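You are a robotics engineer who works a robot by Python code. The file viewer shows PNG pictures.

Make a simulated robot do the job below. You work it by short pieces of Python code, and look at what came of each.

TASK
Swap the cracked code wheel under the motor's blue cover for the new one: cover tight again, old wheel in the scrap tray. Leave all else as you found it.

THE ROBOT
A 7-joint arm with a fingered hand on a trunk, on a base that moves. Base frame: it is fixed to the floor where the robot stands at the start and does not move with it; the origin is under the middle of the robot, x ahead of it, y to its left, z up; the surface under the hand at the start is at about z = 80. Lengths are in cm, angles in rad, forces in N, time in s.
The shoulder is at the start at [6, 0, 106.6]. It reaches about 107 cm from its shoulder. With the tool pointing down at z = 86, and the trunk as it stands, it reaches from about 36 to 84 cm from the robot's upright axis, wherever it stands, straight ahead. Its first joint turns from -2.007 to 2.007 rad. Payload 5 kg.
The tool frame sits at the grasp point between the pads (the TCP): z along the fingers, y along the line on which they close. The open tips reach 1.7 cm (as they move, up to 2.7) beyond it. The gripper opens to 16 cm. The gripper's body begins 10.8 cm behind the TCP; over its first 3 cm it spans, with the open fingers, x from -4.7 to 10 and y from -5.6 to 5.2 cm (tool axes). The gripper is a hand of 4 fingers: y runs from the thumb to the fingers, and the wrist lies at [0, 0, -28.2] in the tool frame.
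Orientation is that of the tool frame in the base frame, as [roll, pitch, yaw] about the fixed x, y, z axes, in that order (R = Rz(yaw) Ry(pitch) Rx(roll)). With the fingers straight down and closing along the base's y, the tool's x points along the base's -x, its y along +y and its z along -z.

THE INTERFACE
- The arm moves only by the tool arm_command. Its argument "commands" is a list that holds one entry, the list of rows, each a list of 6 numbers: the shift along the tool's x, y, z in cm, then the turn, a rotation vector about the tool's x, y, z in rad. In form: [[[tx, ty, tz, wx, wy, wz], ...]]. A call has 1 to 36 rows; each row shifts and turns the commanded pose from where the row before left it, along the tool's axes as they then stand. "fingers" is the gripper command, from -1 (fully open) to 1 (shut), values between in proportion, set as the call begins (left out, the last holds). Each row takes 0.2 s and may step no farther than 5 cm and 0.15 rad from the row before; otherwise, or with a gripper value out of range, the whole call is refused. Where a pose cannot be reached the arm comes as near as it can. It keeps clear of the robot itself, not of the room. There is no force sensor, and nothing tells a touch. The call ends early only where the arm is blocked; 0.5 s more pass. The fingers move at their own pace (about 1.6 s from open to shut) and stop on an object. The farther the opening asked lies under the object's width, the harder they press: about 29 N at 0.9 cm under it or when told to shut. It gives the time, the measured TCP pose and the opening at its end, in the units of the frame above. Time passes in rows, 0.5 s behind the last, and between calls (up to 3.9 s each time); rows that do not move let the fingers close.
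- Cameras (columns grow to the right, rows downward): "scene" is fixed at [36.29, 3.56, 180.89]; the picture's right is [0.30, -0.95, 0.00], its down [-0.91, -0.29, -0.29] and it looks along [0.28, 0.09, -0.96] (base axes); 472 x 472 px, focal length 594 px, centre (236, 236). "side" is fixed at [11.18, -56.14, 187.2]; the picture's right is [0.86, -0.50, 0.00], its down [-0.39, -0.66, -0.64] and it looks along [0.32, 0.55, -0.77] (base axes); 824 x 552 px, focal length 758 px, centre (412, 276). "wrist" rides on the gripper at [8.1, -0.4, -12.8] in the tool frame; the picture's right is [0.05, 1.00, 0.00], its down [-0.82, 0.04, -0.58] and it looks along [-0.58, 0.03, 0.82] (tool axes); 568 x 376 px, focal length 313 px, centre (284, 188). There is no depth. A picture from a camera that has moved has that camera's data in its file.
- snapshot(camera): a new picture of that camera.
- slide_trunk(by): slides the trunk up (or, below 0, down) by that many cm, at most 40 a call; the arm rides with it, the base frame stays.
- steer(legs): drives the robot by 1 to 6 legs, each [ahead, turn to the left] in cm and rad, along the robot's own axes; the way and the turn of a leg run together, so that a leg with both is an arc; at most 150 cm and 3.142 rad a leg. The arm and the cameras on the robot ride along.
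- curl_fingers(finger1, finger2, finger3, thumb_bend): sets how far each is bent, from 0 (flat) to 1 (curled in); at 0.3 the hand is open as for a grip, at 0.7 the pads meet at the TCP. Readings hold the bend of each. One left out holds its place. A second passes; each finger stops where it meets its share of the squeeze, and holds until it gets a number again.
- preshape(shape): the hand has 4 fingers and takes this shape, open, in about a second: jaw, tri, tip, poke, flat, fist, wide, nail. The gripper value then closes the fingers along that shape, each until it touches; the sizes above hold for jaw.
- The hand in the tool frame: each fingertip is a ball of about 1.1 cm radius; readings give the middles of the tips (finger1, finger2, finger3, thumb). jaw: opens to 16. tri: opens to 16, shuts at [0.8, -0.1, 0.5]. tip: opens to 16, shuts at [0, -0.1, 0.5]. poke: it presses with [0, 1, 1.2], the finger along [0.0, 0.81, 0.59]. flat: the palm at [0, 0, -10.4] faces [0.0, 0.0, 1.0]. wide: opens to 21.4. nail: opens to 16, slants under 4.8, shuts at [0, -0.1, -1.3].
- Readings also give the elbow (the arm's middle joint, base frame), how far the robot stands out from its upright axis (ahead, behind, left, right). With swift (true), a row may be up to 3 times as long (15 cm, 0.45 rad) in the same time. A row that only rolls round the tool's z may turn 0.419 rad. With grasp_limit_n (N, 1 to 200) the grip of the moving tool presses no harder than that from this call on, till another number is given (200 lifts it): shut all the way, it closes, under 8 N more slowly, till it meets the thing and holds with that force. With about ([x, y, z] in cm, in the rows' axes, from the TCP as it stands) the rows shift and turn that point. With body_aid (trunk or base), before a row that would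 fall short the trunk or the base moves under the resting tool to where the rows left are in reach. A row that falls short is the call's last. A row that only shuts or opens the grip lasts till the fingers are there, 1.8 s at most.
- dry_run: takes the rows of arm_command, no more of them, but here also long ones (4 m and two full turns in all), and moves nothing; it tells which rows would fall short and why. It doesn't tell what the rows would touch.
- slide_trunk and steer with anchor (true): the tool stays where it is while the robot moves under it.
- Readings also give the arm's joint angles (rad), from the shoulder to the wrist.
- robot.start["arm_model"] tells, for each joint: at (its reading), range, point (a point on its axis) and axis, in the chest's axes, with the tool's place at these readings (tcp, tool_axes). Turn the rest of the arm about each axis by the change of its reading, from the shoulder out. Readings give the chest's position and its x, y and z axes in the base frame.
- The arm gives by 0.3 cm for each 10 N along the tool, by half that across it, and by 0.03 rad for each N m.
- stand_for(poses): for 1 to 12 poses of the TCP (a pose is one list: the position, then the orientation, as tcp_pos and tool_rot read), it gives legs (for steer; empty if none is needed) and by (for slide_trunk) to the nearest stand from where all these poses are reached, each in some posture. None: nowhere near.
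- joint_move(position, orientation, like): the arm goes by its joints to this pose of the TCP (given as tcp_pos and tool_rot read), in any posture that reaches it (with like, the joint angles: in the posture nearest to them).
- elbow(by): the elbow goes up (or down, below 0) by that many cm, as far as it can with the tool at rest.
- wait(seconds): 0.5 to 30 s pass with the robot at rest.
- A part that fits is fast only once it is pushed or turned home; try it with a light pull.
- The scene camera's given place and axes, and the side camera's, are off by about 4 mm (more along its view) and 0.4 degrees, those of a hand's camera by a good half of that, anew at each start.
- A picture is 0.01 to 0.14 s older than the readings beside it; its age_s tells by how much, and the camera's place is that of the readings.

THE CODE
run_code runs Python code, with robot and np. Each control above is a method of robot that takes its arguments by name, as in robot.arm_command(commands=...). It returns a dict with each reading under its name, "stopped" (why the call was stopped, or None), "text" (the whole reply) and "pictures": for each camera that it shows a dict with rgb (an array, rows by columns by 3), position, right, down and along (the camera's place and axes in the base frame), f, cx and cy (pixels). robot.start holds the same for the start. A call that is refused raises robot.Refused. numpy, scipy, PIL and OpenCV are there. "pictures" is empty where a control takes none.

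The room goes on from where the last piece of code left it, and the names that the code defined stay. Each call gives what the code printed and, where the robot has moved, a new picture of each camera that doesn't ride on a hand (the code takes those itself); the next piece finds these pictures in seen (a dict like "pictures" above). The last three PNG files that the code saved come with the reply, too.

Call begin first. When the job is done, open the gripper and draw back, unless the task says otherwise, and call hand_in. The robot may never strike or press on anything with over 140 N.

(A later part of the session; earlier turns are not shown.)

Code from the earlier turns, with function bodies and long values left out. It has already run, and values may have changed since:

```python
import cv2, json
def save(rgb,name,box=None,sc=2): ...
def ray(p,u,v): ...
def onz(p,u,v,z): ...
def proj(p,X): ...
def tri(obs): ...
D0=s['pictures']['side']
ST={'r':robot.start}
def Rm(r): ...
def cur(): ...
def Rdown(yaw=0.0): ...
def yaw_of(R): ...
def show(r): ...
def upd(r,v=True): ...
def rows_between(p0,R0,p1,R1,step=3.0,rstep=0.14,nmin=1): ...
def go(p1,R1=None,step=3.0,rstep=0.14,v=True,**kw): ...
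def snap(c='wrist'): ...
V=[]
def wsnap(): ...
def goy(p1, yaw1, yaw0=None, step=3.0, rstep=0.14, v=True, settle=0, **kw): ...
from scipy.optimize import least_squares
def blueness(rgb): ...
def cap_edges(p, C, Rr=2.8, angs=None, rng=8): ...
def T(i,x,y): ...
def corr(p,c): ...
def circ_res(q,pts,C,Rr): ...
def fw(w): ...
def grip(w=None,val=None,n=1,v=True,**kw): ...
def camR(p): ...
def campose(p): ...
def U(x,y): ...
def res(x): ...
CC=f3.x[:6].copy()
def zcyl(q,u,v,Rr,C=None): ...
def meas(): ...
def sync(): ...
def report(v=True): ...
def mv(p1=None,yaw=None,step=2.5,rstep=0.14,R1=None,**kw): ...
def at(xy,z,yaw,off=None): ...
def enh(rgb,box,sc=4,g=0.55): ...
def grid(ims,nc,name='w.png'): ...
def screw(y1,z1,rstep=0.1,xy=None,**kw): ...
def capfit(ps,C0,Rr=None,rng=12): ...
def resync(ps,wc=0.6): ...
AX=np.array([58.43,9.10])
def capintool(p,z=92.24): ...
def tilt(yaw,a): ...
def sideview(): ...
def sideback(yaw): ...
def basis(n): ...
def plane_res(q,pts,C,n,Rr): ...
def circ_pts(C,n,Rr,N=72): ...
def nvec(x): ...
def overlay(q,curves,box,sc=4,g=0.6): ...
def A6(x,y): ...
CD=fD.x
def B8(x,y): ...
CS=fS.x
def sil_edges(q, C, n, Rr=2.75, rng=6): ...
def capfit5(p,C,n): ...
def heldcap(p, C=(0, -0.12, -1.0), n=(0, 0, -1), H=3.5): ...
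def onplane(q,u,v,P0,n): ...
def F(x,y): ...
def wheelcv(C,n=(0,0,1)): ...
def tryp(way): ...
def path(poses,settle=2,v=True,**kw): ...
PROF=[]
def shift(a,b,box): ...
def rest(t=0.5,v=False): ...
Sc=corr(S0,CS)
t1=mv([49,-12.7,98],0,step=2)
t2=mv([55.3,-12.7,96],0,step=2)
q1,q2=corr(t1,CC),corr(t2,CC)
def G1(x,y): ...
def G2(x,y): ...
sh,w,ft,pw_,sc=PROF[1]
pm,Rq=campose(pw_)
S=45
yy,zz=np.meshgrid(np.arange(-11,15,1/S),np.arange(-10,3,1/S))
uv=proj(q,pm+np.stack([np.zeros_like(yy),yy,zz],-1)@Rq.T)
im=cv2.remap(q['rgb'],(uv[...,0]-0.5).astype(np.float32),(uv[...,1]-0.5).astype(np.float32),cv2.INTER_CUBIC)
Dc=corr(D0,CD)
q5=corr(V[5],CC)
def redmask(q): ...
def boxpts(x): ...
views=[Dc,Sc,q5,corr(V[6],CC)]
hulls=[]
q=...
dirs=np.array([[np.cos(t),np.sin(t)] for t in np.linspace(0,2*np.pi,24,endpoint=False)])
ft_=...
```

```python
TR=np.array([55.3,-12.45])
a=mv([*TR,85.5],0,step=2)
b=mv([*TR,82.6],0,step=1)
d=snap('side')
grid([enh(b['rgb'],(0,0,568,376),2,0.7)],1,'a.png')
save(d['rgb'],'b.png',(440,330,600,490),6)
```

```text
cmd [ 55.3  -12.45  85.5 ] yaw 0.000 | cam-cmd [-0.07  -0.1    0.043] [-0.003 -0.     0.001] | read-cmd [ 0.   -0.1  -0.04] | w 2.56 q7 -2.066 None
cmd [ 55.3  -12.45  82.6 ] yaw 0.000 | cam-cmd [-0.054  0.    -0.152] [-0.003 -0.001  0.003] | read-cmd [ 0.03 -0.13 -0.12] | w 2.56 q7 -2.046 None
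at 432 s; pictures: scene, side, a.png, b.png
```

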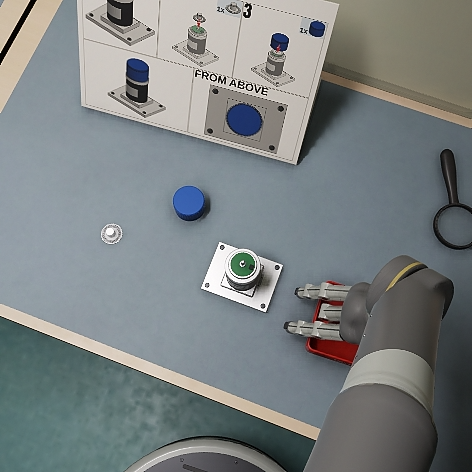

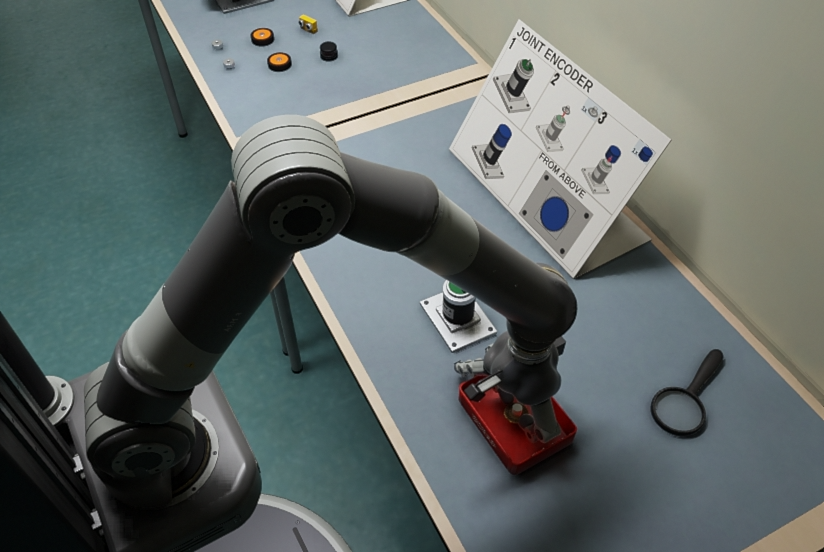

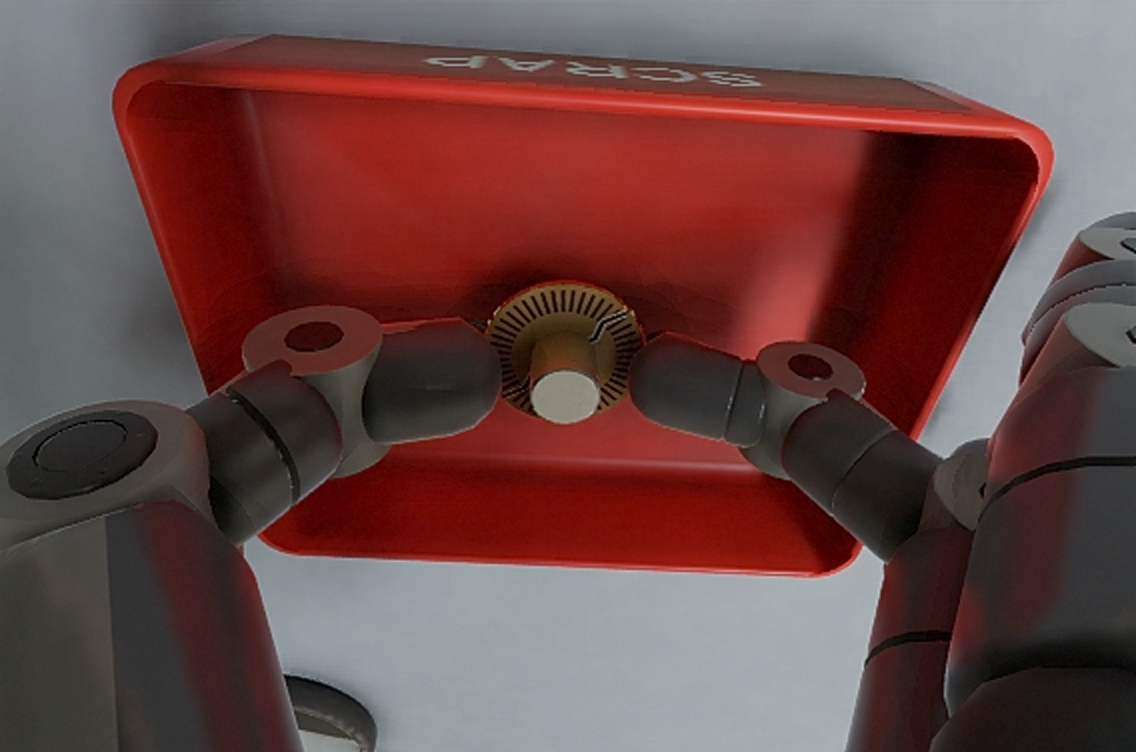

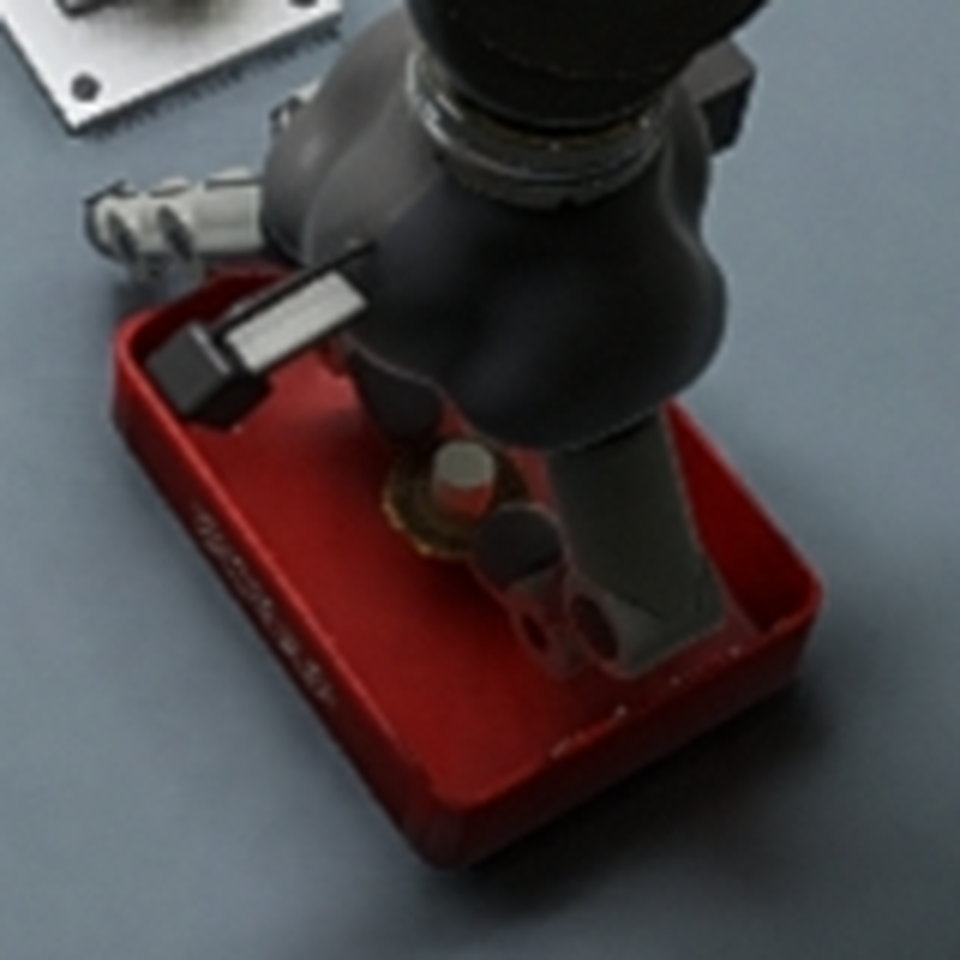

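```python
c=mv([*TR,81.05],0,step=0.6); print(ST['r']['fingertips'])
grip(3.5,n=4); e=rest(v=True)
f_=mv([*TR,87],0,step=1)
grid([enh(x['rgb'],(84,0,484,300),1.6,0.7) for x in (c,e,f_)],3)
```

```text
cmd [ 55.3  -12.45  81.05] yaw 0.000 | cam-cmd [-0.063  0.032  0.017] [0.    0.001 0.001] | read-cmd [ 0.   -0.07  0.01] | w 2.56 q7 -2.037 None
[[2.97, 11.45, -0.56], [0.01, 2.43, -1.09], [-2.99, 11.23, -0.47], [0.0, -2.72, -1.42]]
t 434.6 pos [55.31, -12.56, 81.04] yaw 0.001 zax [-0.     0.001 -1.   ] w 3.56 stop None
   q [0.232, 0.548, -0.021, 1.929, -0.185, 0.773, -2.035] bend [0.1, 0.66, 0.13, 0.5] 
   tips [[2.98, 11.33, -0.48], [-0.06, 2.81, -0.99], [-2.99, 11.23, -0.47], [0.0, -3.14, -1.41]]
cmd [ 55.3  -12.45  81.05] yaw 0.000 | cam-cmd [-0.062 -0.003 -0.017] [-0.002 -0.     0.001] | read-cmd [ 0.   -0.11 -0.02] | w 3.52 q7 -2.033 None
cmd [ 55.3  -12.45  87.  ] yaw 0.000 | cam-cmd [-0.071 -0.152 -0.076] [-0.001 -0.     0.002] | read-cmd [ 0.03 -0.09 -0.11] | w 3.49 q7 -2.07 None
at 437 s; pictures: scene, side, w.png
```

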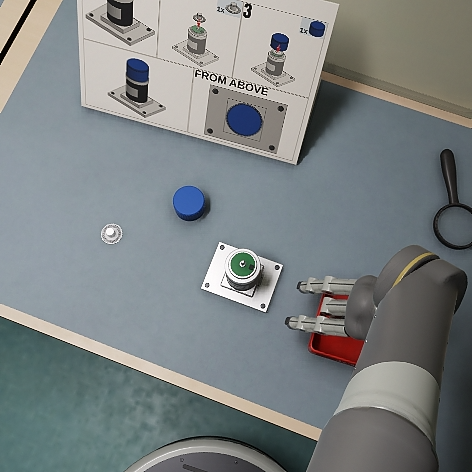

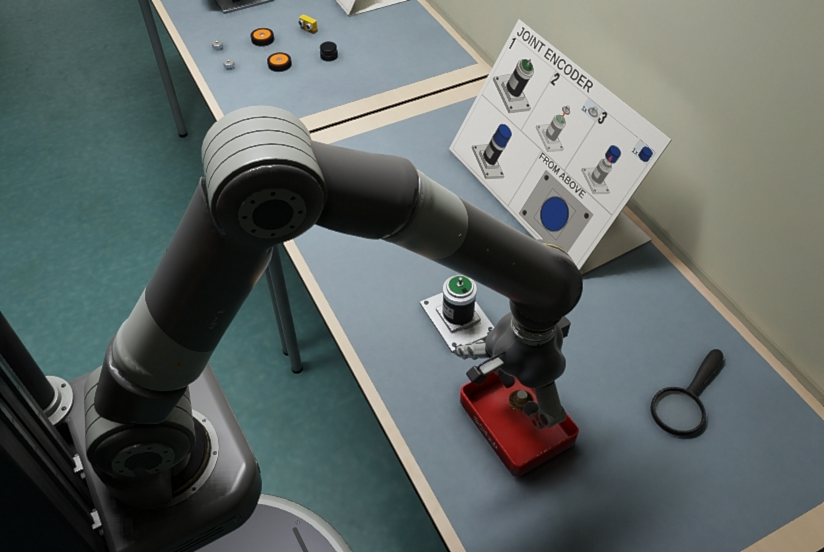

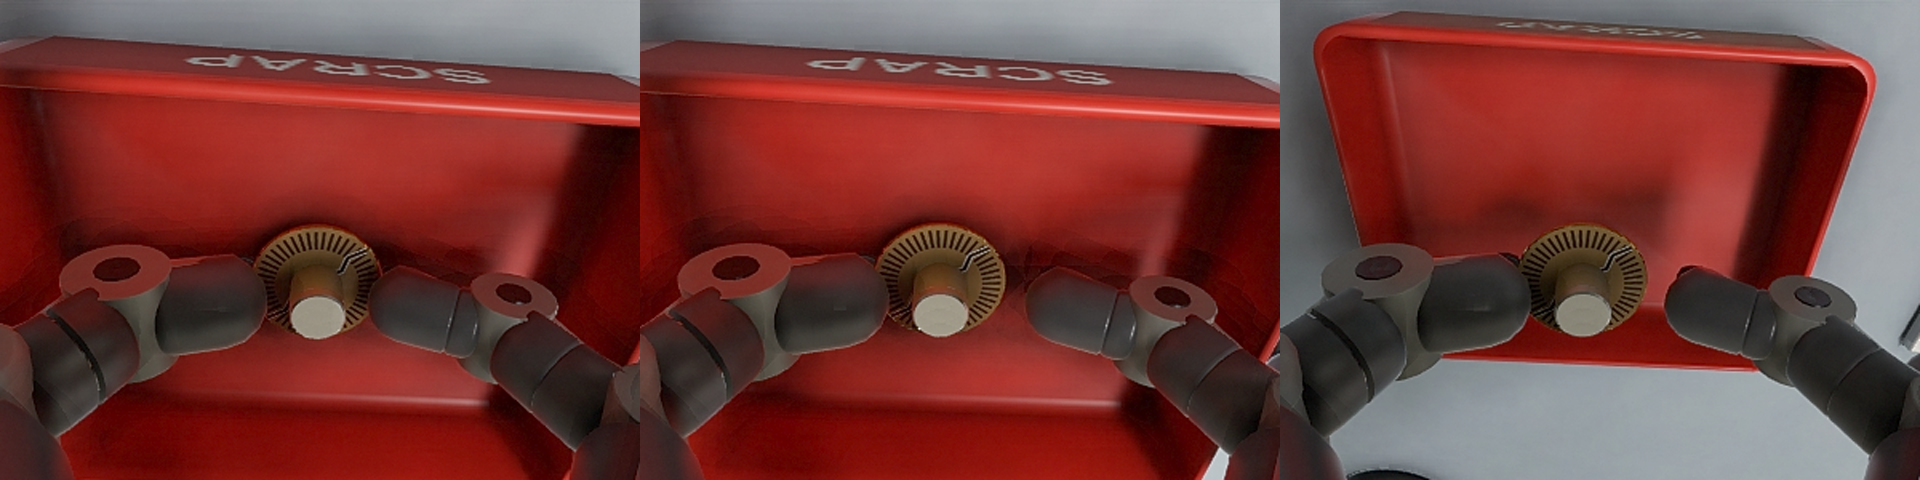

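```python
a=mv([55.3,-12.5,83.0],0,step=0.8)
r=upd(robot.curl_fingers(thumb_bend=0.6))
b=rest(v=True)
grid([enh(x['rgb'],(124,40,444,300),3,0.7) for x in (a,b)],2)
```

```text
cmd [ 55.3 -12.5  83. ] yaw 0.000 | cam-cmd [ 0.008 -0.131  0.016] [-0.002  0.001  0.001] | read-cmd [ 0.08 -0.14 -0.12] | w 3.5 q7 -2.058 None
t 440.0 pos [55.38, -12.65, 82.89] yaw 0.002 zax [-0.001 -0.001 -1.   ] w 12.57 stop None
   q [0.218, 0.511, -0.038, 1.923, -0.188, 0.822, -2.058] bend [0.1, 0.66, 0.13, 0.59] 
   tips [[2.96, 11.42, -0.58], [-0.06, 2.81, -0.99], [-2.99, 11.23, -0.47], [0.07, -2.29, -0.76]]
cmd [ 55.3 -12.5  83. ] yaw 0.000 | cam-cmd [ 0.012 -0.133  0.029] [-0.002  0.     0.001] | read-cmd [ 0.08 -0.14 -0.11] | w 12.48 q7 -2.058 None
at 441 s; pictures: scene, side, w.png
```

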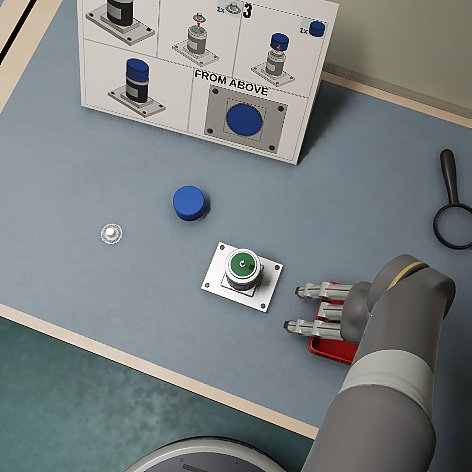

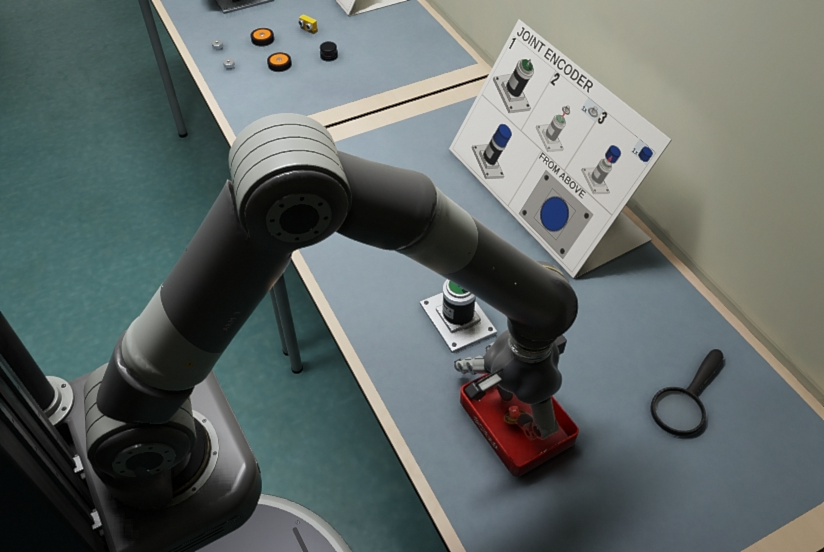

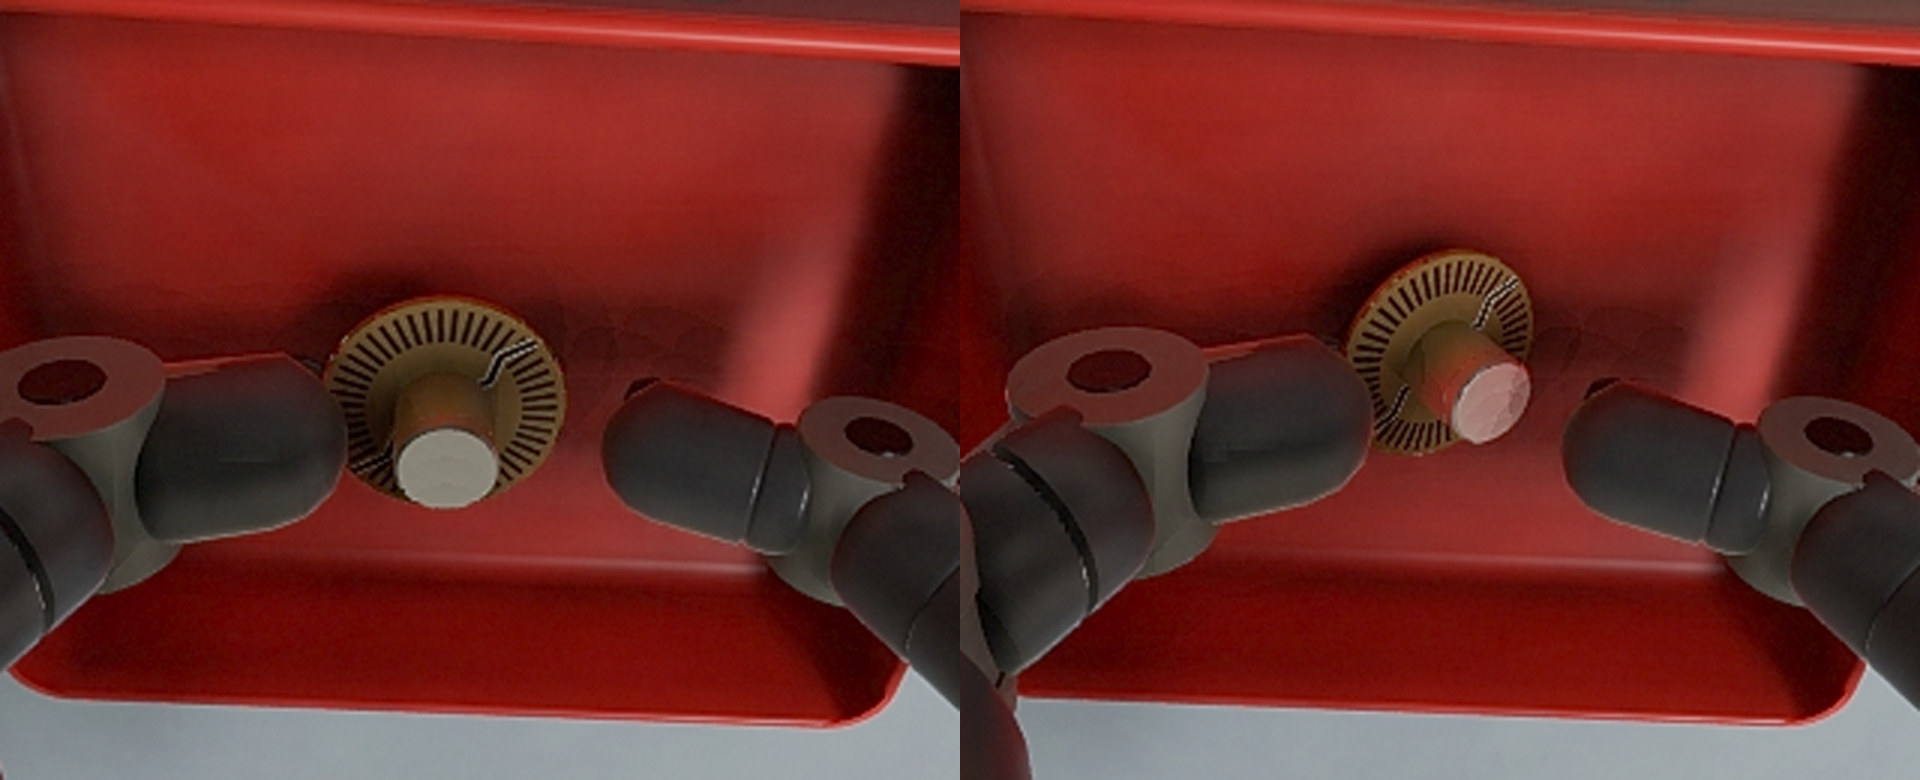

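```python
a=mv([55.3,-12.5,82.0],0,step=0.4); print(ST['r']['fingertips'])
r=upd(robot.curl_fingers(thumb_bend=0.54))
b=rest(v=True)
grid([enh(x['rgb'],(124,40,444,300),3,0.7) for x in (a,b)],2)
```

```text
cmd [ 55.3 -12.5  82. ] yaw 0.000 | cam-cmd [ 0.065 -0.257 -0.153] [-0.003 -0.001  0.   ] | read-cmd [ 0.09 -0.1  -0.17] | w 12.48 q7 -2.051 None
[[2.96, 11.42, -0.58], [-0.06, 2.81, -0.99], [-2.99, 11.23, -0.47], [0.03, -2.24, -0.74]]
t 443.2 pos [55.4, -12.6, 81.82] yaw 0.002 zax [-0.001 -0.001 -1.   ] w 13.26 stop None
   q [0.22, 0.531, -0.037, 1.925, -0.182, 0.798, -2.051] bend [0.1, 0.66, 0.13, 0.55] 
   tips [[2.96, 11.42, -0.58], [-0.06, 2.81, -0.99], [-2.99, 11.23, -0.47], [0.0, -2.97, -0.81]]
cmd [ 55.3 -12.5  82. ] yaw 0.000 | cam-cmd [ 0.069 -0.259 -0.141] [-0.004 -0.001  0.   ] | read-cmd [ 0.1  -0.1  -0.18] | w 13.26 q7 -2.051 None
at 444 s; pictures: scene, side, w.png
```

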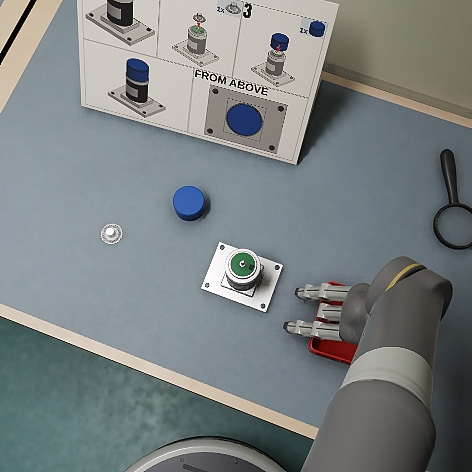

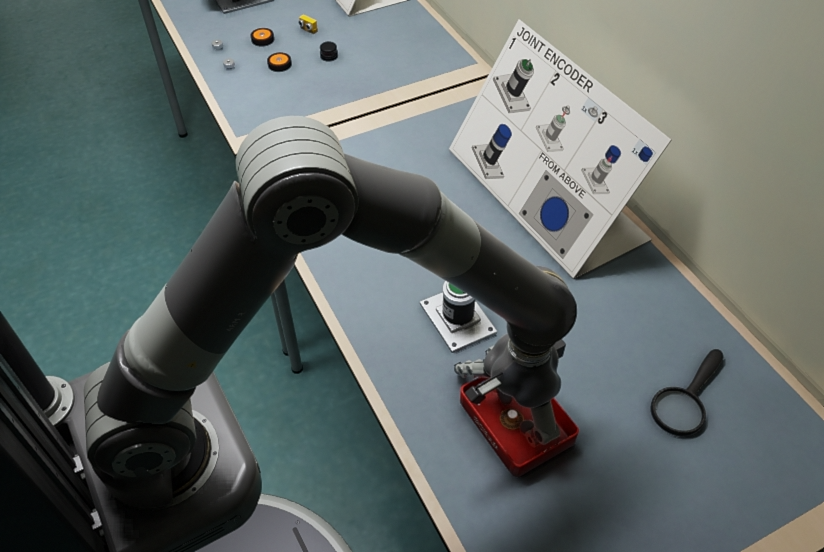

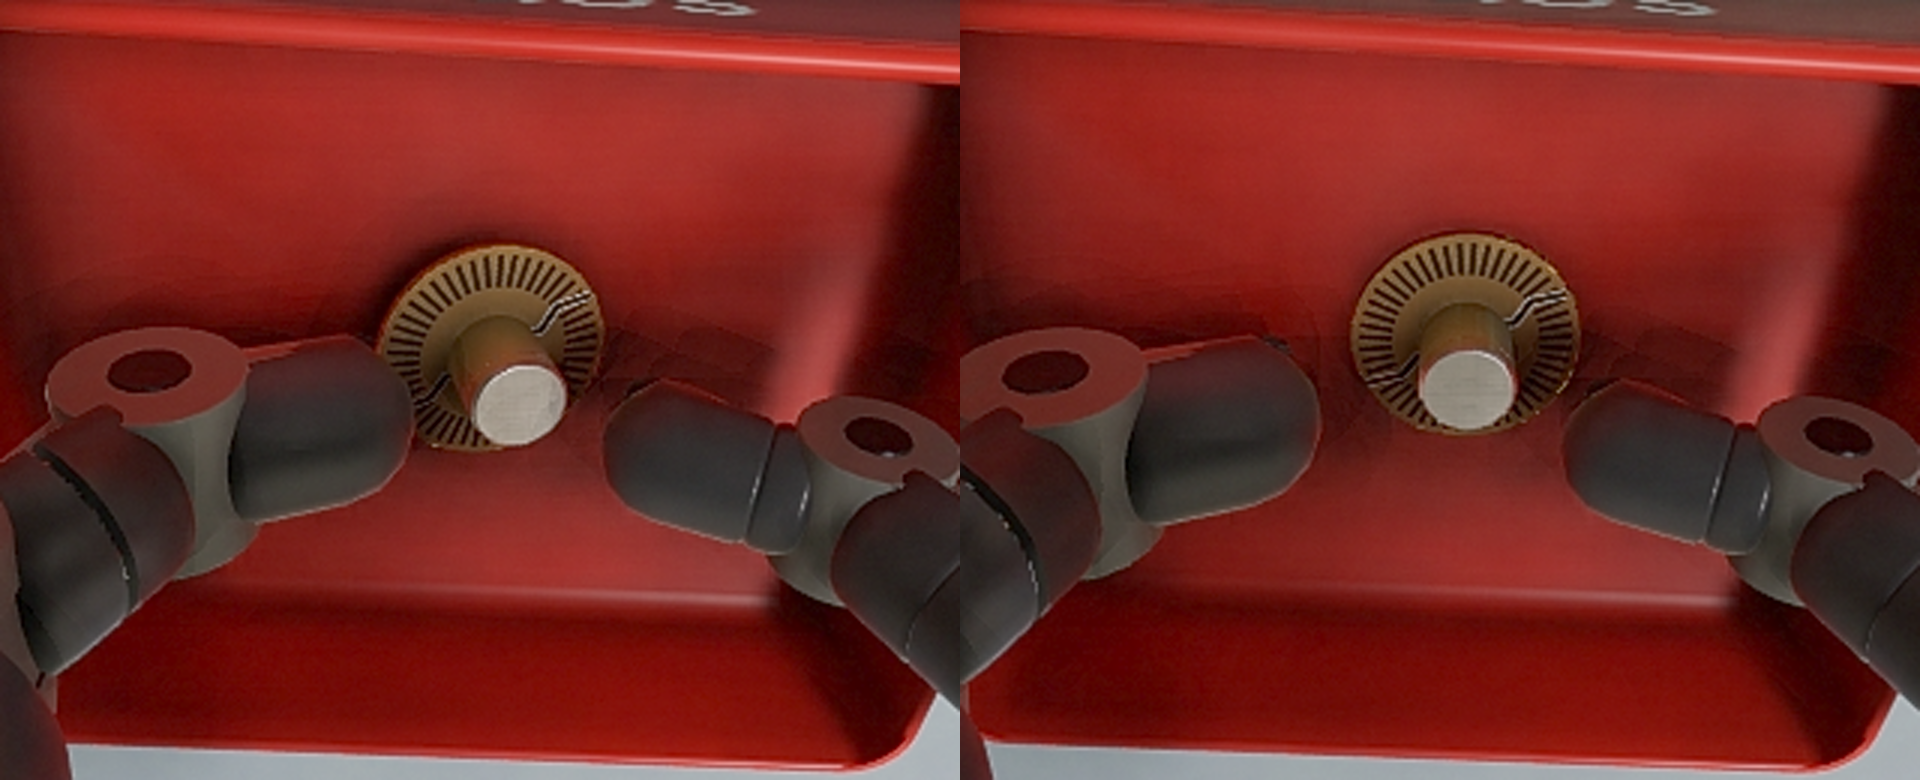

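```python
mv([55.3,-12.5,88],0,step=1,v=False)
a=mv([55.3,-12.5,100],0)
upd(robot.preshape(shape='nail'),False)
grip(8,n=2,v=False)
mv([*AX,101],0,v=False)
mv(at(AX,94,0),0,v=False); SH0=rest(v=True)
mv([58.4,20,102],-1.57,v=False)
grip(12,n=2,v=False)
mv([58.4,16,94],-1.57,R1=tilt(-1.57,0.6),v=False)
mv([58.4,12,89.5],-1.57,R1=tilt(-1.57,0.9),v=False); SH9=rest(v=True)
grid([enh(SH0['rgb'],(224,80,344,200),8,0.7),enh(SH9['rgb'],(224,130,344,250),8,0.7)],2,'a.png')
mv([58.4,16,94],-1.57,R1=tilt(-1.57,0.6),v=False)
mv([58.4,20,102],-1.57,v=False)
```

```text
cmd [ 55.3 -12.5 100. ] yaw 0.000 | cam-cmd [-0.114 -0.273  0.047] [-0.003 -0.001  0.   ] | read-cmd [ 0.09 -0.04 -0.04] | w 13.26 q7 -2.187 None
cmd [58.43  9.23 94.  ] yaw 0.000 | cam-cmd [-0.016 -0.212 -0.01 ] [-0.001 -0.002  0.002] | read-cmd [ 0.01 -0.12 -0.02] | w 8.05 q7 -1.669 None
cmd [58.4 12.  89.5] yaw -1.570 | cam-cmd [-0.192 -0.028 -0.013] [ 0.002 -0.004  0.   ] | read-cmd [-0.07 -0.02 -0.07] | w 11.63 q7 0.271 None
at 466 s; pictures: scene, side, a.png
```

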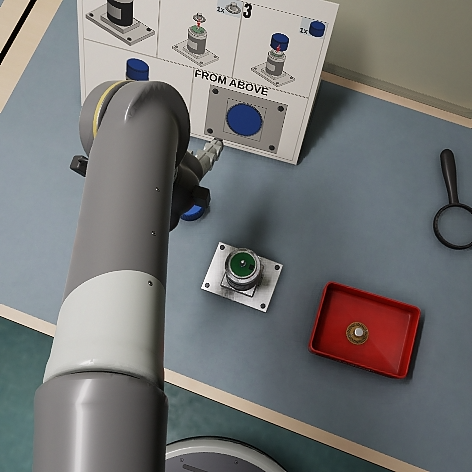

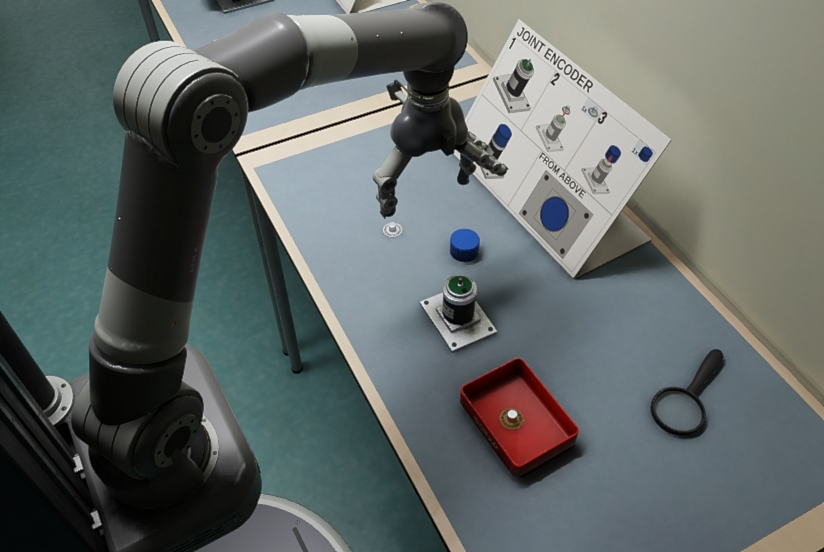

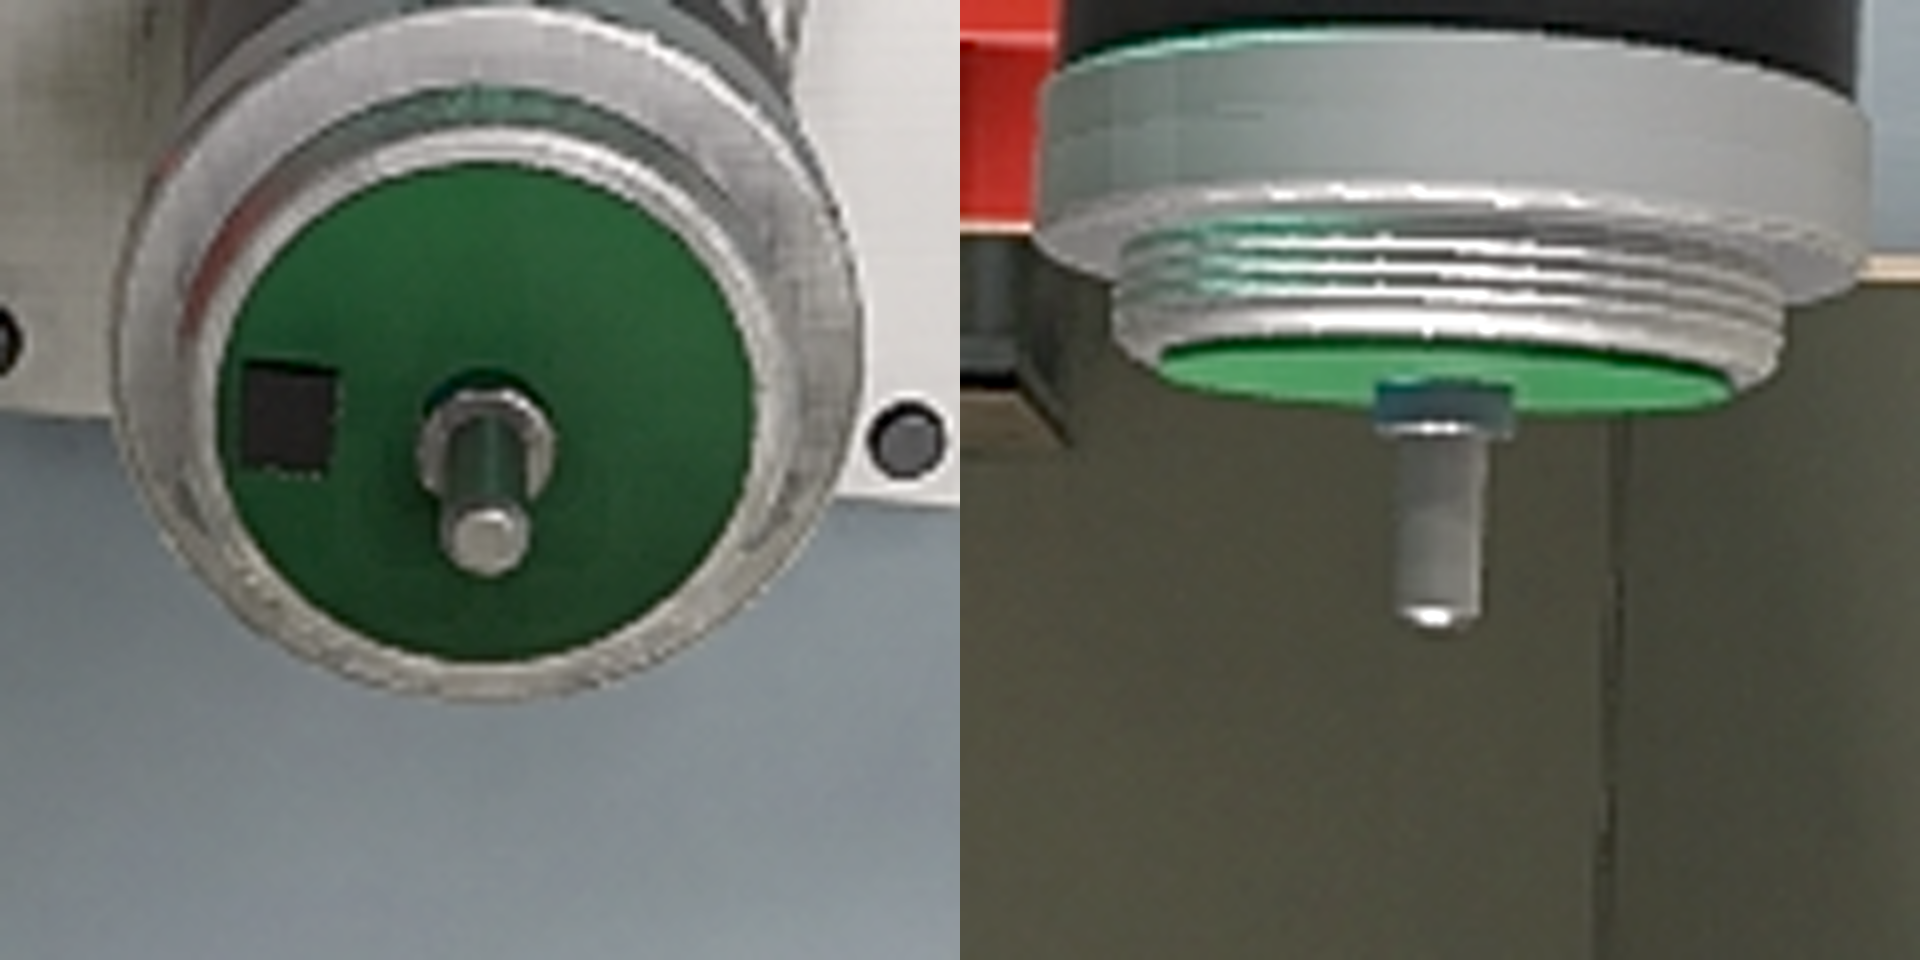

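```python
q=corr(SH9,CC); nn=np.r_[AX-q['position'][:2],0]; nn/=np.linalg.norm(nn)
for name,a,b in [('shaft',(1394,520),(1486,524)),('tip',(1412,627),(1455,630)),('shoulder',(1373,432),(1513,437)),('collar top',(1035,235),(1872,272))]:
    A=onplane(q,*F(*a),np.r_[AX,0],nn);B=onplane(q,*F(*b),np.r_[AX,0],nn); print(name,(A+B)/2,'dia %.2f'%np.linalg.norm(A-B))
NW=np.array([59.0,33.6])
mv([*NW,100],-1.57,v=False)
grip(4.5,n=2,v=False)
NV_=[]
for y,z in [(-3.0,86),(-1.5,86),(0.9,86),(0,84)]:
    mv([*NW,z],y,v=False); NV_.append(rest(v=True))
cvn=wheelcv(np.r_[NW,80.15])
grid([overlay(corr(x,CC),cvn,(234,90,334,190),6,0.9) for x in NV_],2,'a.png')
```

```text
shaft [58.348  9.097 90.397] dia 0.64
tip [58.332  9.097 91.142] dia 0.30
shoulder [58.346  9.097 89.782] dia 0.98
collar top [58.368  9.098 88.501] dia 5.91
cmd [59.  33.6 86. ] yaw -3.000 | cam-cmd [-0.107  0.02   0.052] [-0.004 -0.001  0.004] | read-cmd [ 0.07 -0.04  0.01] | w 4.29 q7 1.473 None
cmd [59.  33.6 86. ] yaw -1.500 | cam-cmd [-0.09  -0.06   0.076] [-0.002 -0.004 -0.004] | read-cmd [-0.04 -0.06 -0.05] | w 4.29 q7 0.183 None
cmd [59.  33.6 86. ] yaw 0.900 | cam-cmd [-0.129 -0.074  0.036] [-0.002 -0.002 -0.002] | read-cmd [ 0.    0.09 -0.04] | w 4.29 q7 -1.972 None
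cmd [59.  33.6 84. ] yaw 0.000 | cam-cmd [-0.181  0.091 -0.003] [ 0.005 -0.     0.001] | read-cmd [ 0.02  0.04 -0.1 ] | w 4.29 q7 -1.138 None
at 484 s; pictures: scene, side, a.png
```

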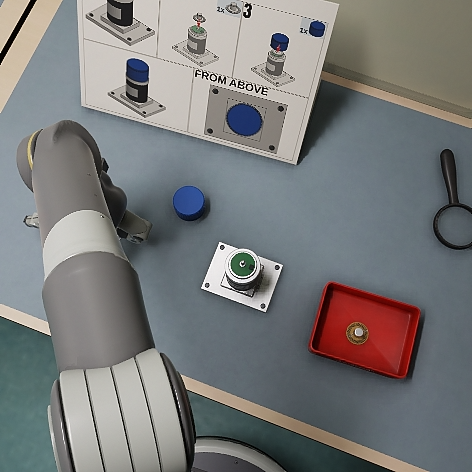

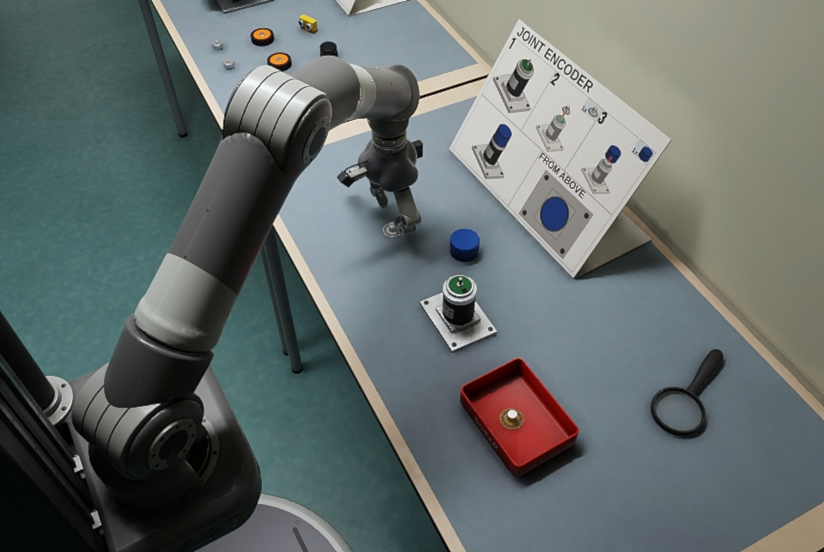

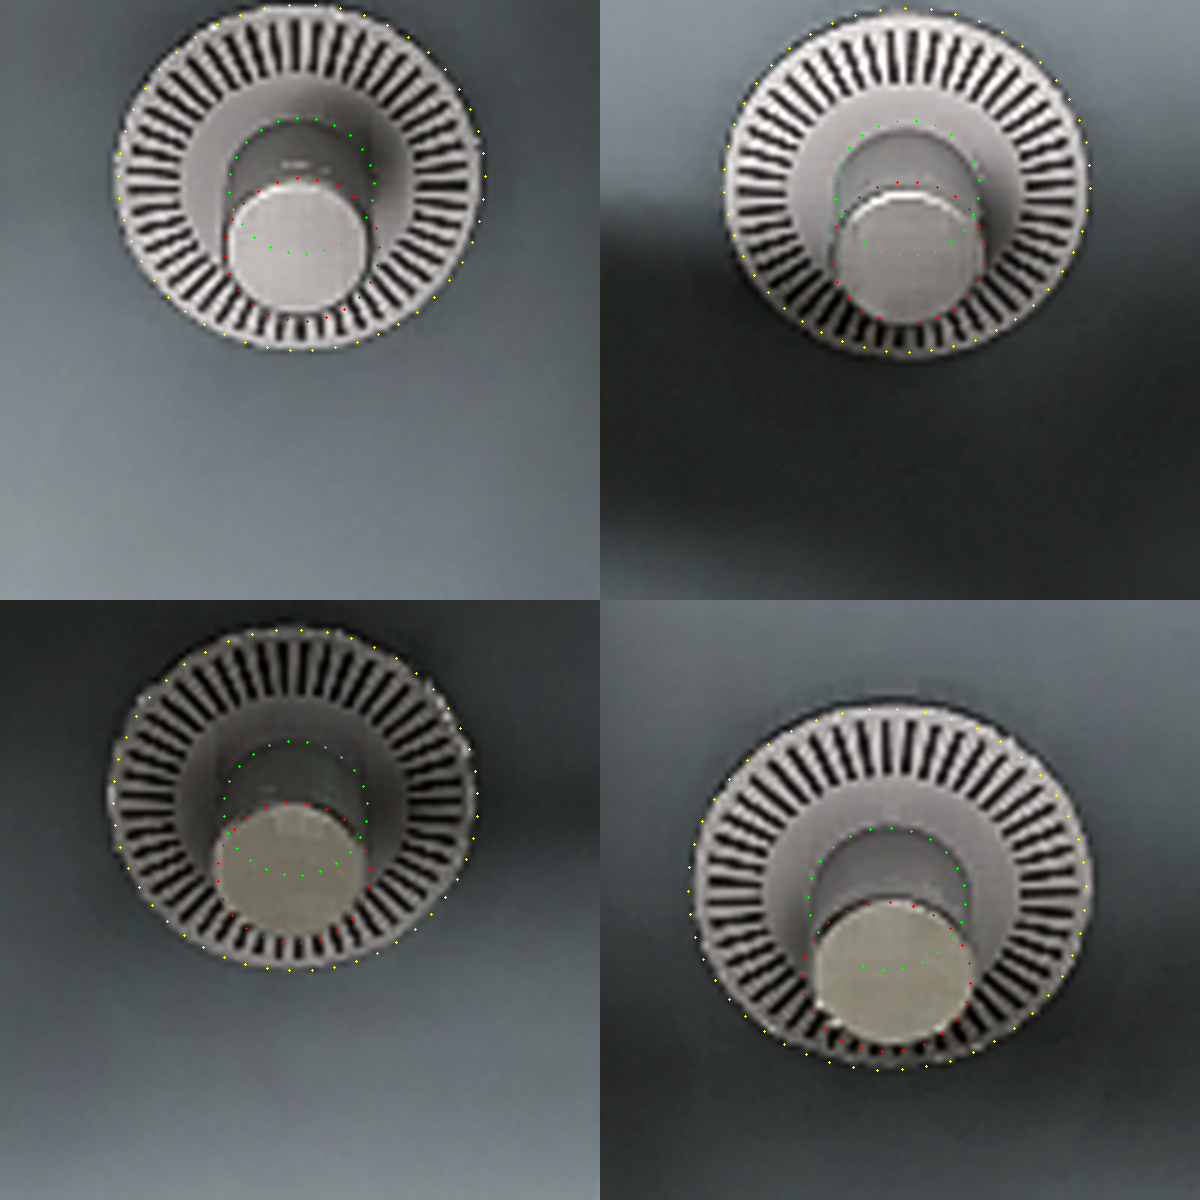

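```python
resync(NV_)
NW=np.array([59.0,33.61])
grip(2.5,n=3)
mv(at(NW,82.5,0),0,step=1,v=False)
mv(at(NW,80.5,0),0,step=0.7,v=False); prev=rest(v=True); TS2=[prev]
for z in (80.3,80.15,80.0):
    mv(at(NW,z,0),0,v=False); p=rest(v=True); print('    shift',shift(prev,p,(262,144,308,176)),ST['r']['fingertips'][1::2]); prev=p; TS2.append(p)
def balls(p,ft):
    pm,Rq=campose(p); q=corr(p,CC); out=[]
    for t,Rr in ((ft[1],1.05),(ft[3],1.25)):
        C=pm+Rq@np.array(t); n=q['position']-C; out.append(circ_pts(C,n/np.linalg.norm(n),Rr,36))
    return out
grid([overlay(corr(p,CC),wheelcv(np.r_[NW,80.15])+balls(p,ST['r']['fingertips']),(194,120,374,250),8,0.6)],1)
```

```text
resync [-0.071 -0.     0.006] [-0.002 -0.     0.   ]
t 485.3 pos [59.03, 33.64, 83.91] yaw 0.001 zax [-0.     0.004 -1.   ] w 2.45 stop None
   q [-0.363, 0.757, 0.298, 1.48, -0.546, 1.1, -1.138] bend [0.01, 0.69, 0.03, 0.54] 
   tips [[3.05, 12.41, -1.53], [0.0, 2.3, -1.14], [-3.05, 12.22, -1.24], [0.01, -2.58, -1.44]]
cmd [59.   33.74 80.5 ] yaw 0.000 | cam-cmd [-0.075  0.015  0.019] [-0.004 -0.002  0.   ] | read-cmd [-0.03 -0.09 -0.05] | w 2.48 q7 -1.098 None
cmd [59.   33.74 80.3 ] yaw 0.000 | cam-cmd [-0.045  0.024 -0.154] [-0.003 -0.003  0.   ] | read-cmd [ 0.03 -0.02  0.  ] | w 2.48 q7 -1.096 None
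    shift [-0.296  2.18 ] [[0.0, 2.3, -1.14], [0.01, -2.58, -1.44]]
cmd [59.   33.74 80.15] yaw 0.000 | cam-cmd [ 0.031 -0.14  -0.034] [-0.004 -0.004  0.   ] | read-cmd [ 0.03 -0.17  0.01] | w 2.48 q7 -1.096 None
    shift [1.668 1.015] [[0.0, 2.3, -1.14], [0.01, -2.58, -1.44]]
cmd [59.   33.74 80.  ] yaw 0.000 | cam-cmd [ 0.03  -0.14   0.091] [-0.005 -0.005 -0.001] | read-cmd [ 0.02 -0.01  0.15] | w 2.45 q7 -1.094 None
    shift [-0.508  0.852] [[0.0, 2.3, -1.14], [-0.06, -2.52, -1.38]]
at 492 s; pictures: scene, side, w.png
```

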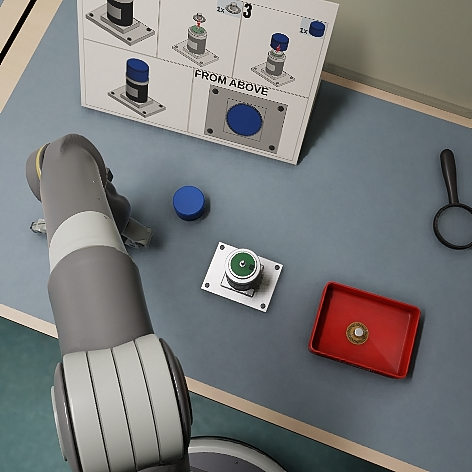

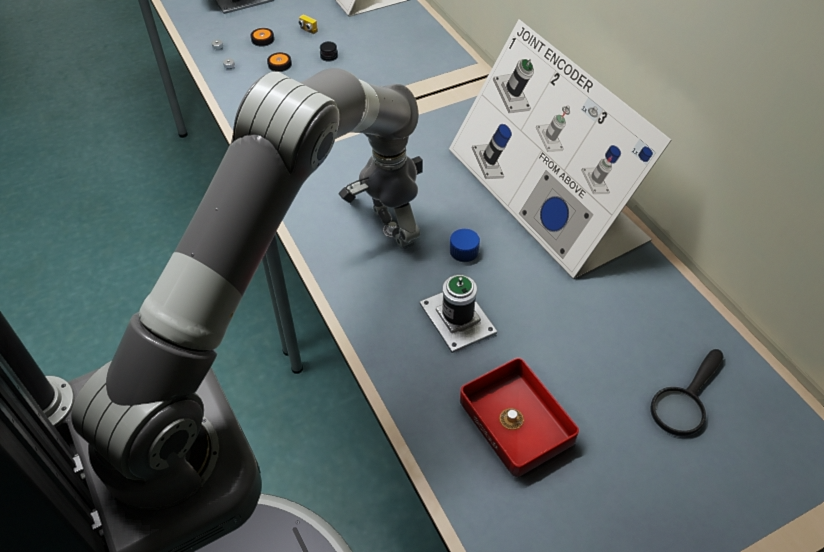

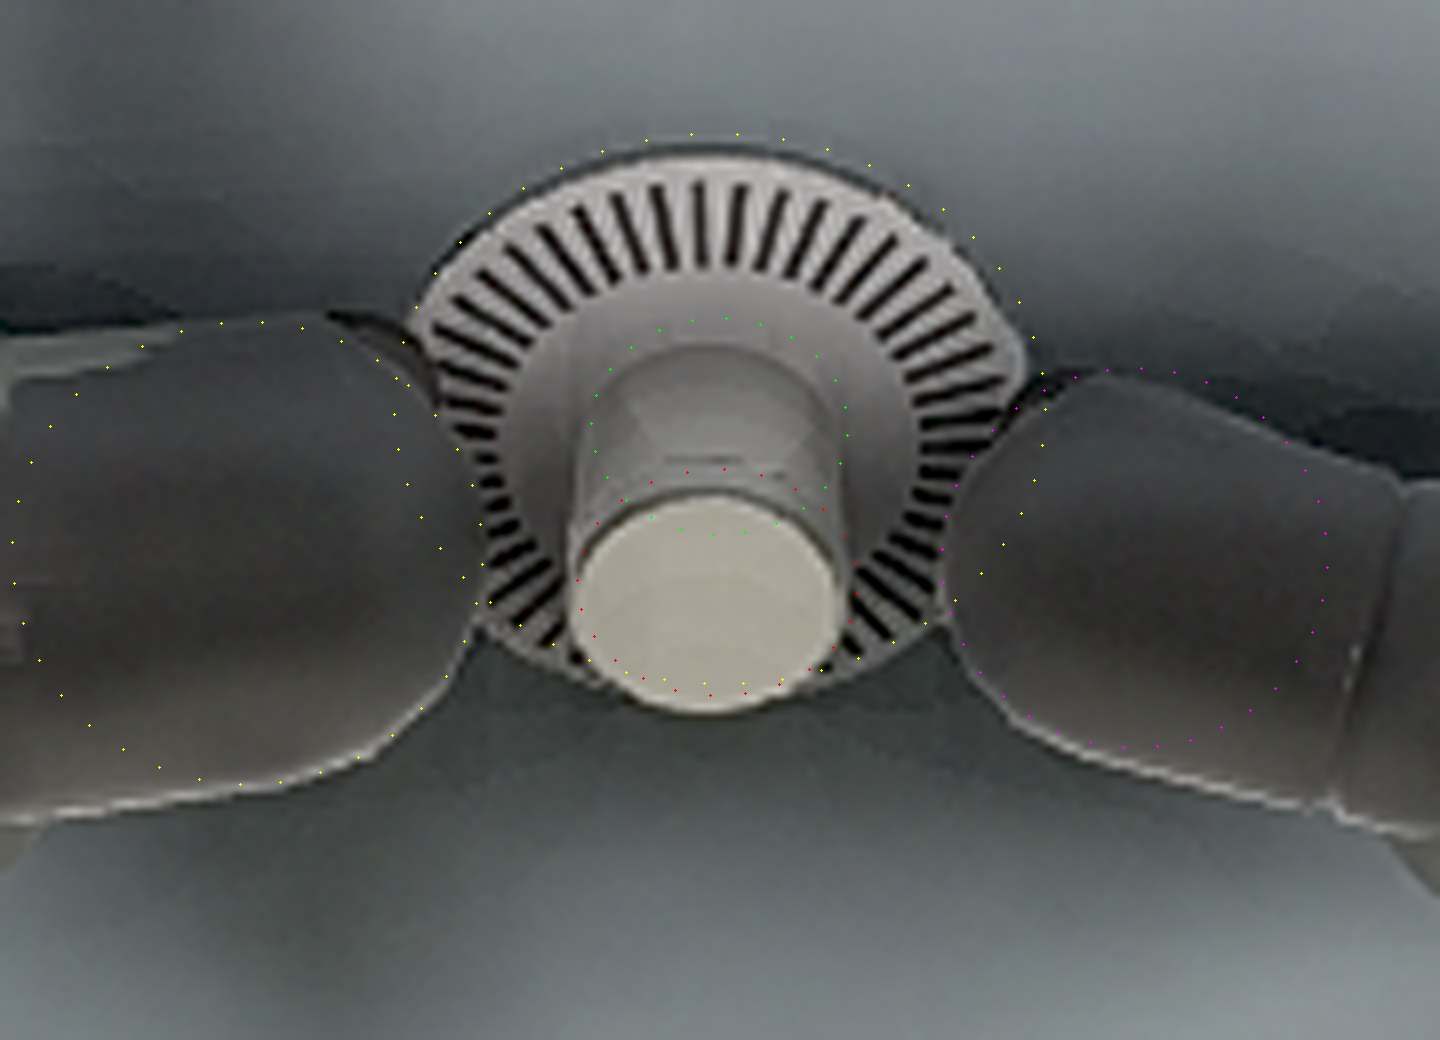

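```python
mv(at(NW,80.12,0),0,v=False); a=rest(v=True); print(shift(prev,a,(262,144,308,176)))
grip(1.9,n=2,grasp_limit_n=6,v=False)
grip(val=1,n=6,grasp_limit_n=6); b=rest(v=True); print(shift(a,b,(262,144,308,176)))
grid([enh(x['rgb'],(204,120,364,240),6,0.6) for x in (a,b)],2)
```

```text
cmd [59.   33.74 80.12] yaw 0.000 | cam-cmd [ 0.039 -0.142  0.02 ] [-0.005 -0.005 -0.001] | read-cmd [ 0.03 -0.01  0.08] | w 2.48 q7 -1.096 None
[ 1.608 -0.757]
t 496.1 pos [59.09, 33.84, 80.32] yaw 0.001 zax [ 0.006  0.014 -1.   ] w 1.01 stop None
   q [-0.365, 0.81, 0.295, 1.491, -0.538, 1.014, -1.1] bend [0.13, 0.73, 0.15, 0.58] 
   tips [[3.09, 11.05, -0.44], [0.08, 1.5, -1.11], [-2.99, 11.03, -0.29], [0.06, -1.91, -1.35]]
cmd [59.   33.74 80.12] yaw 0.000 | cam-cmd [0.138 0.113 0.396] [ 0.015 -0.008  0.002] | read-cmd [0.1  0.12 0.25] | w 1.01 q7 -1.101 None
[0.156 0.294]
at 497 s; pictures: scene, side, w.png
```

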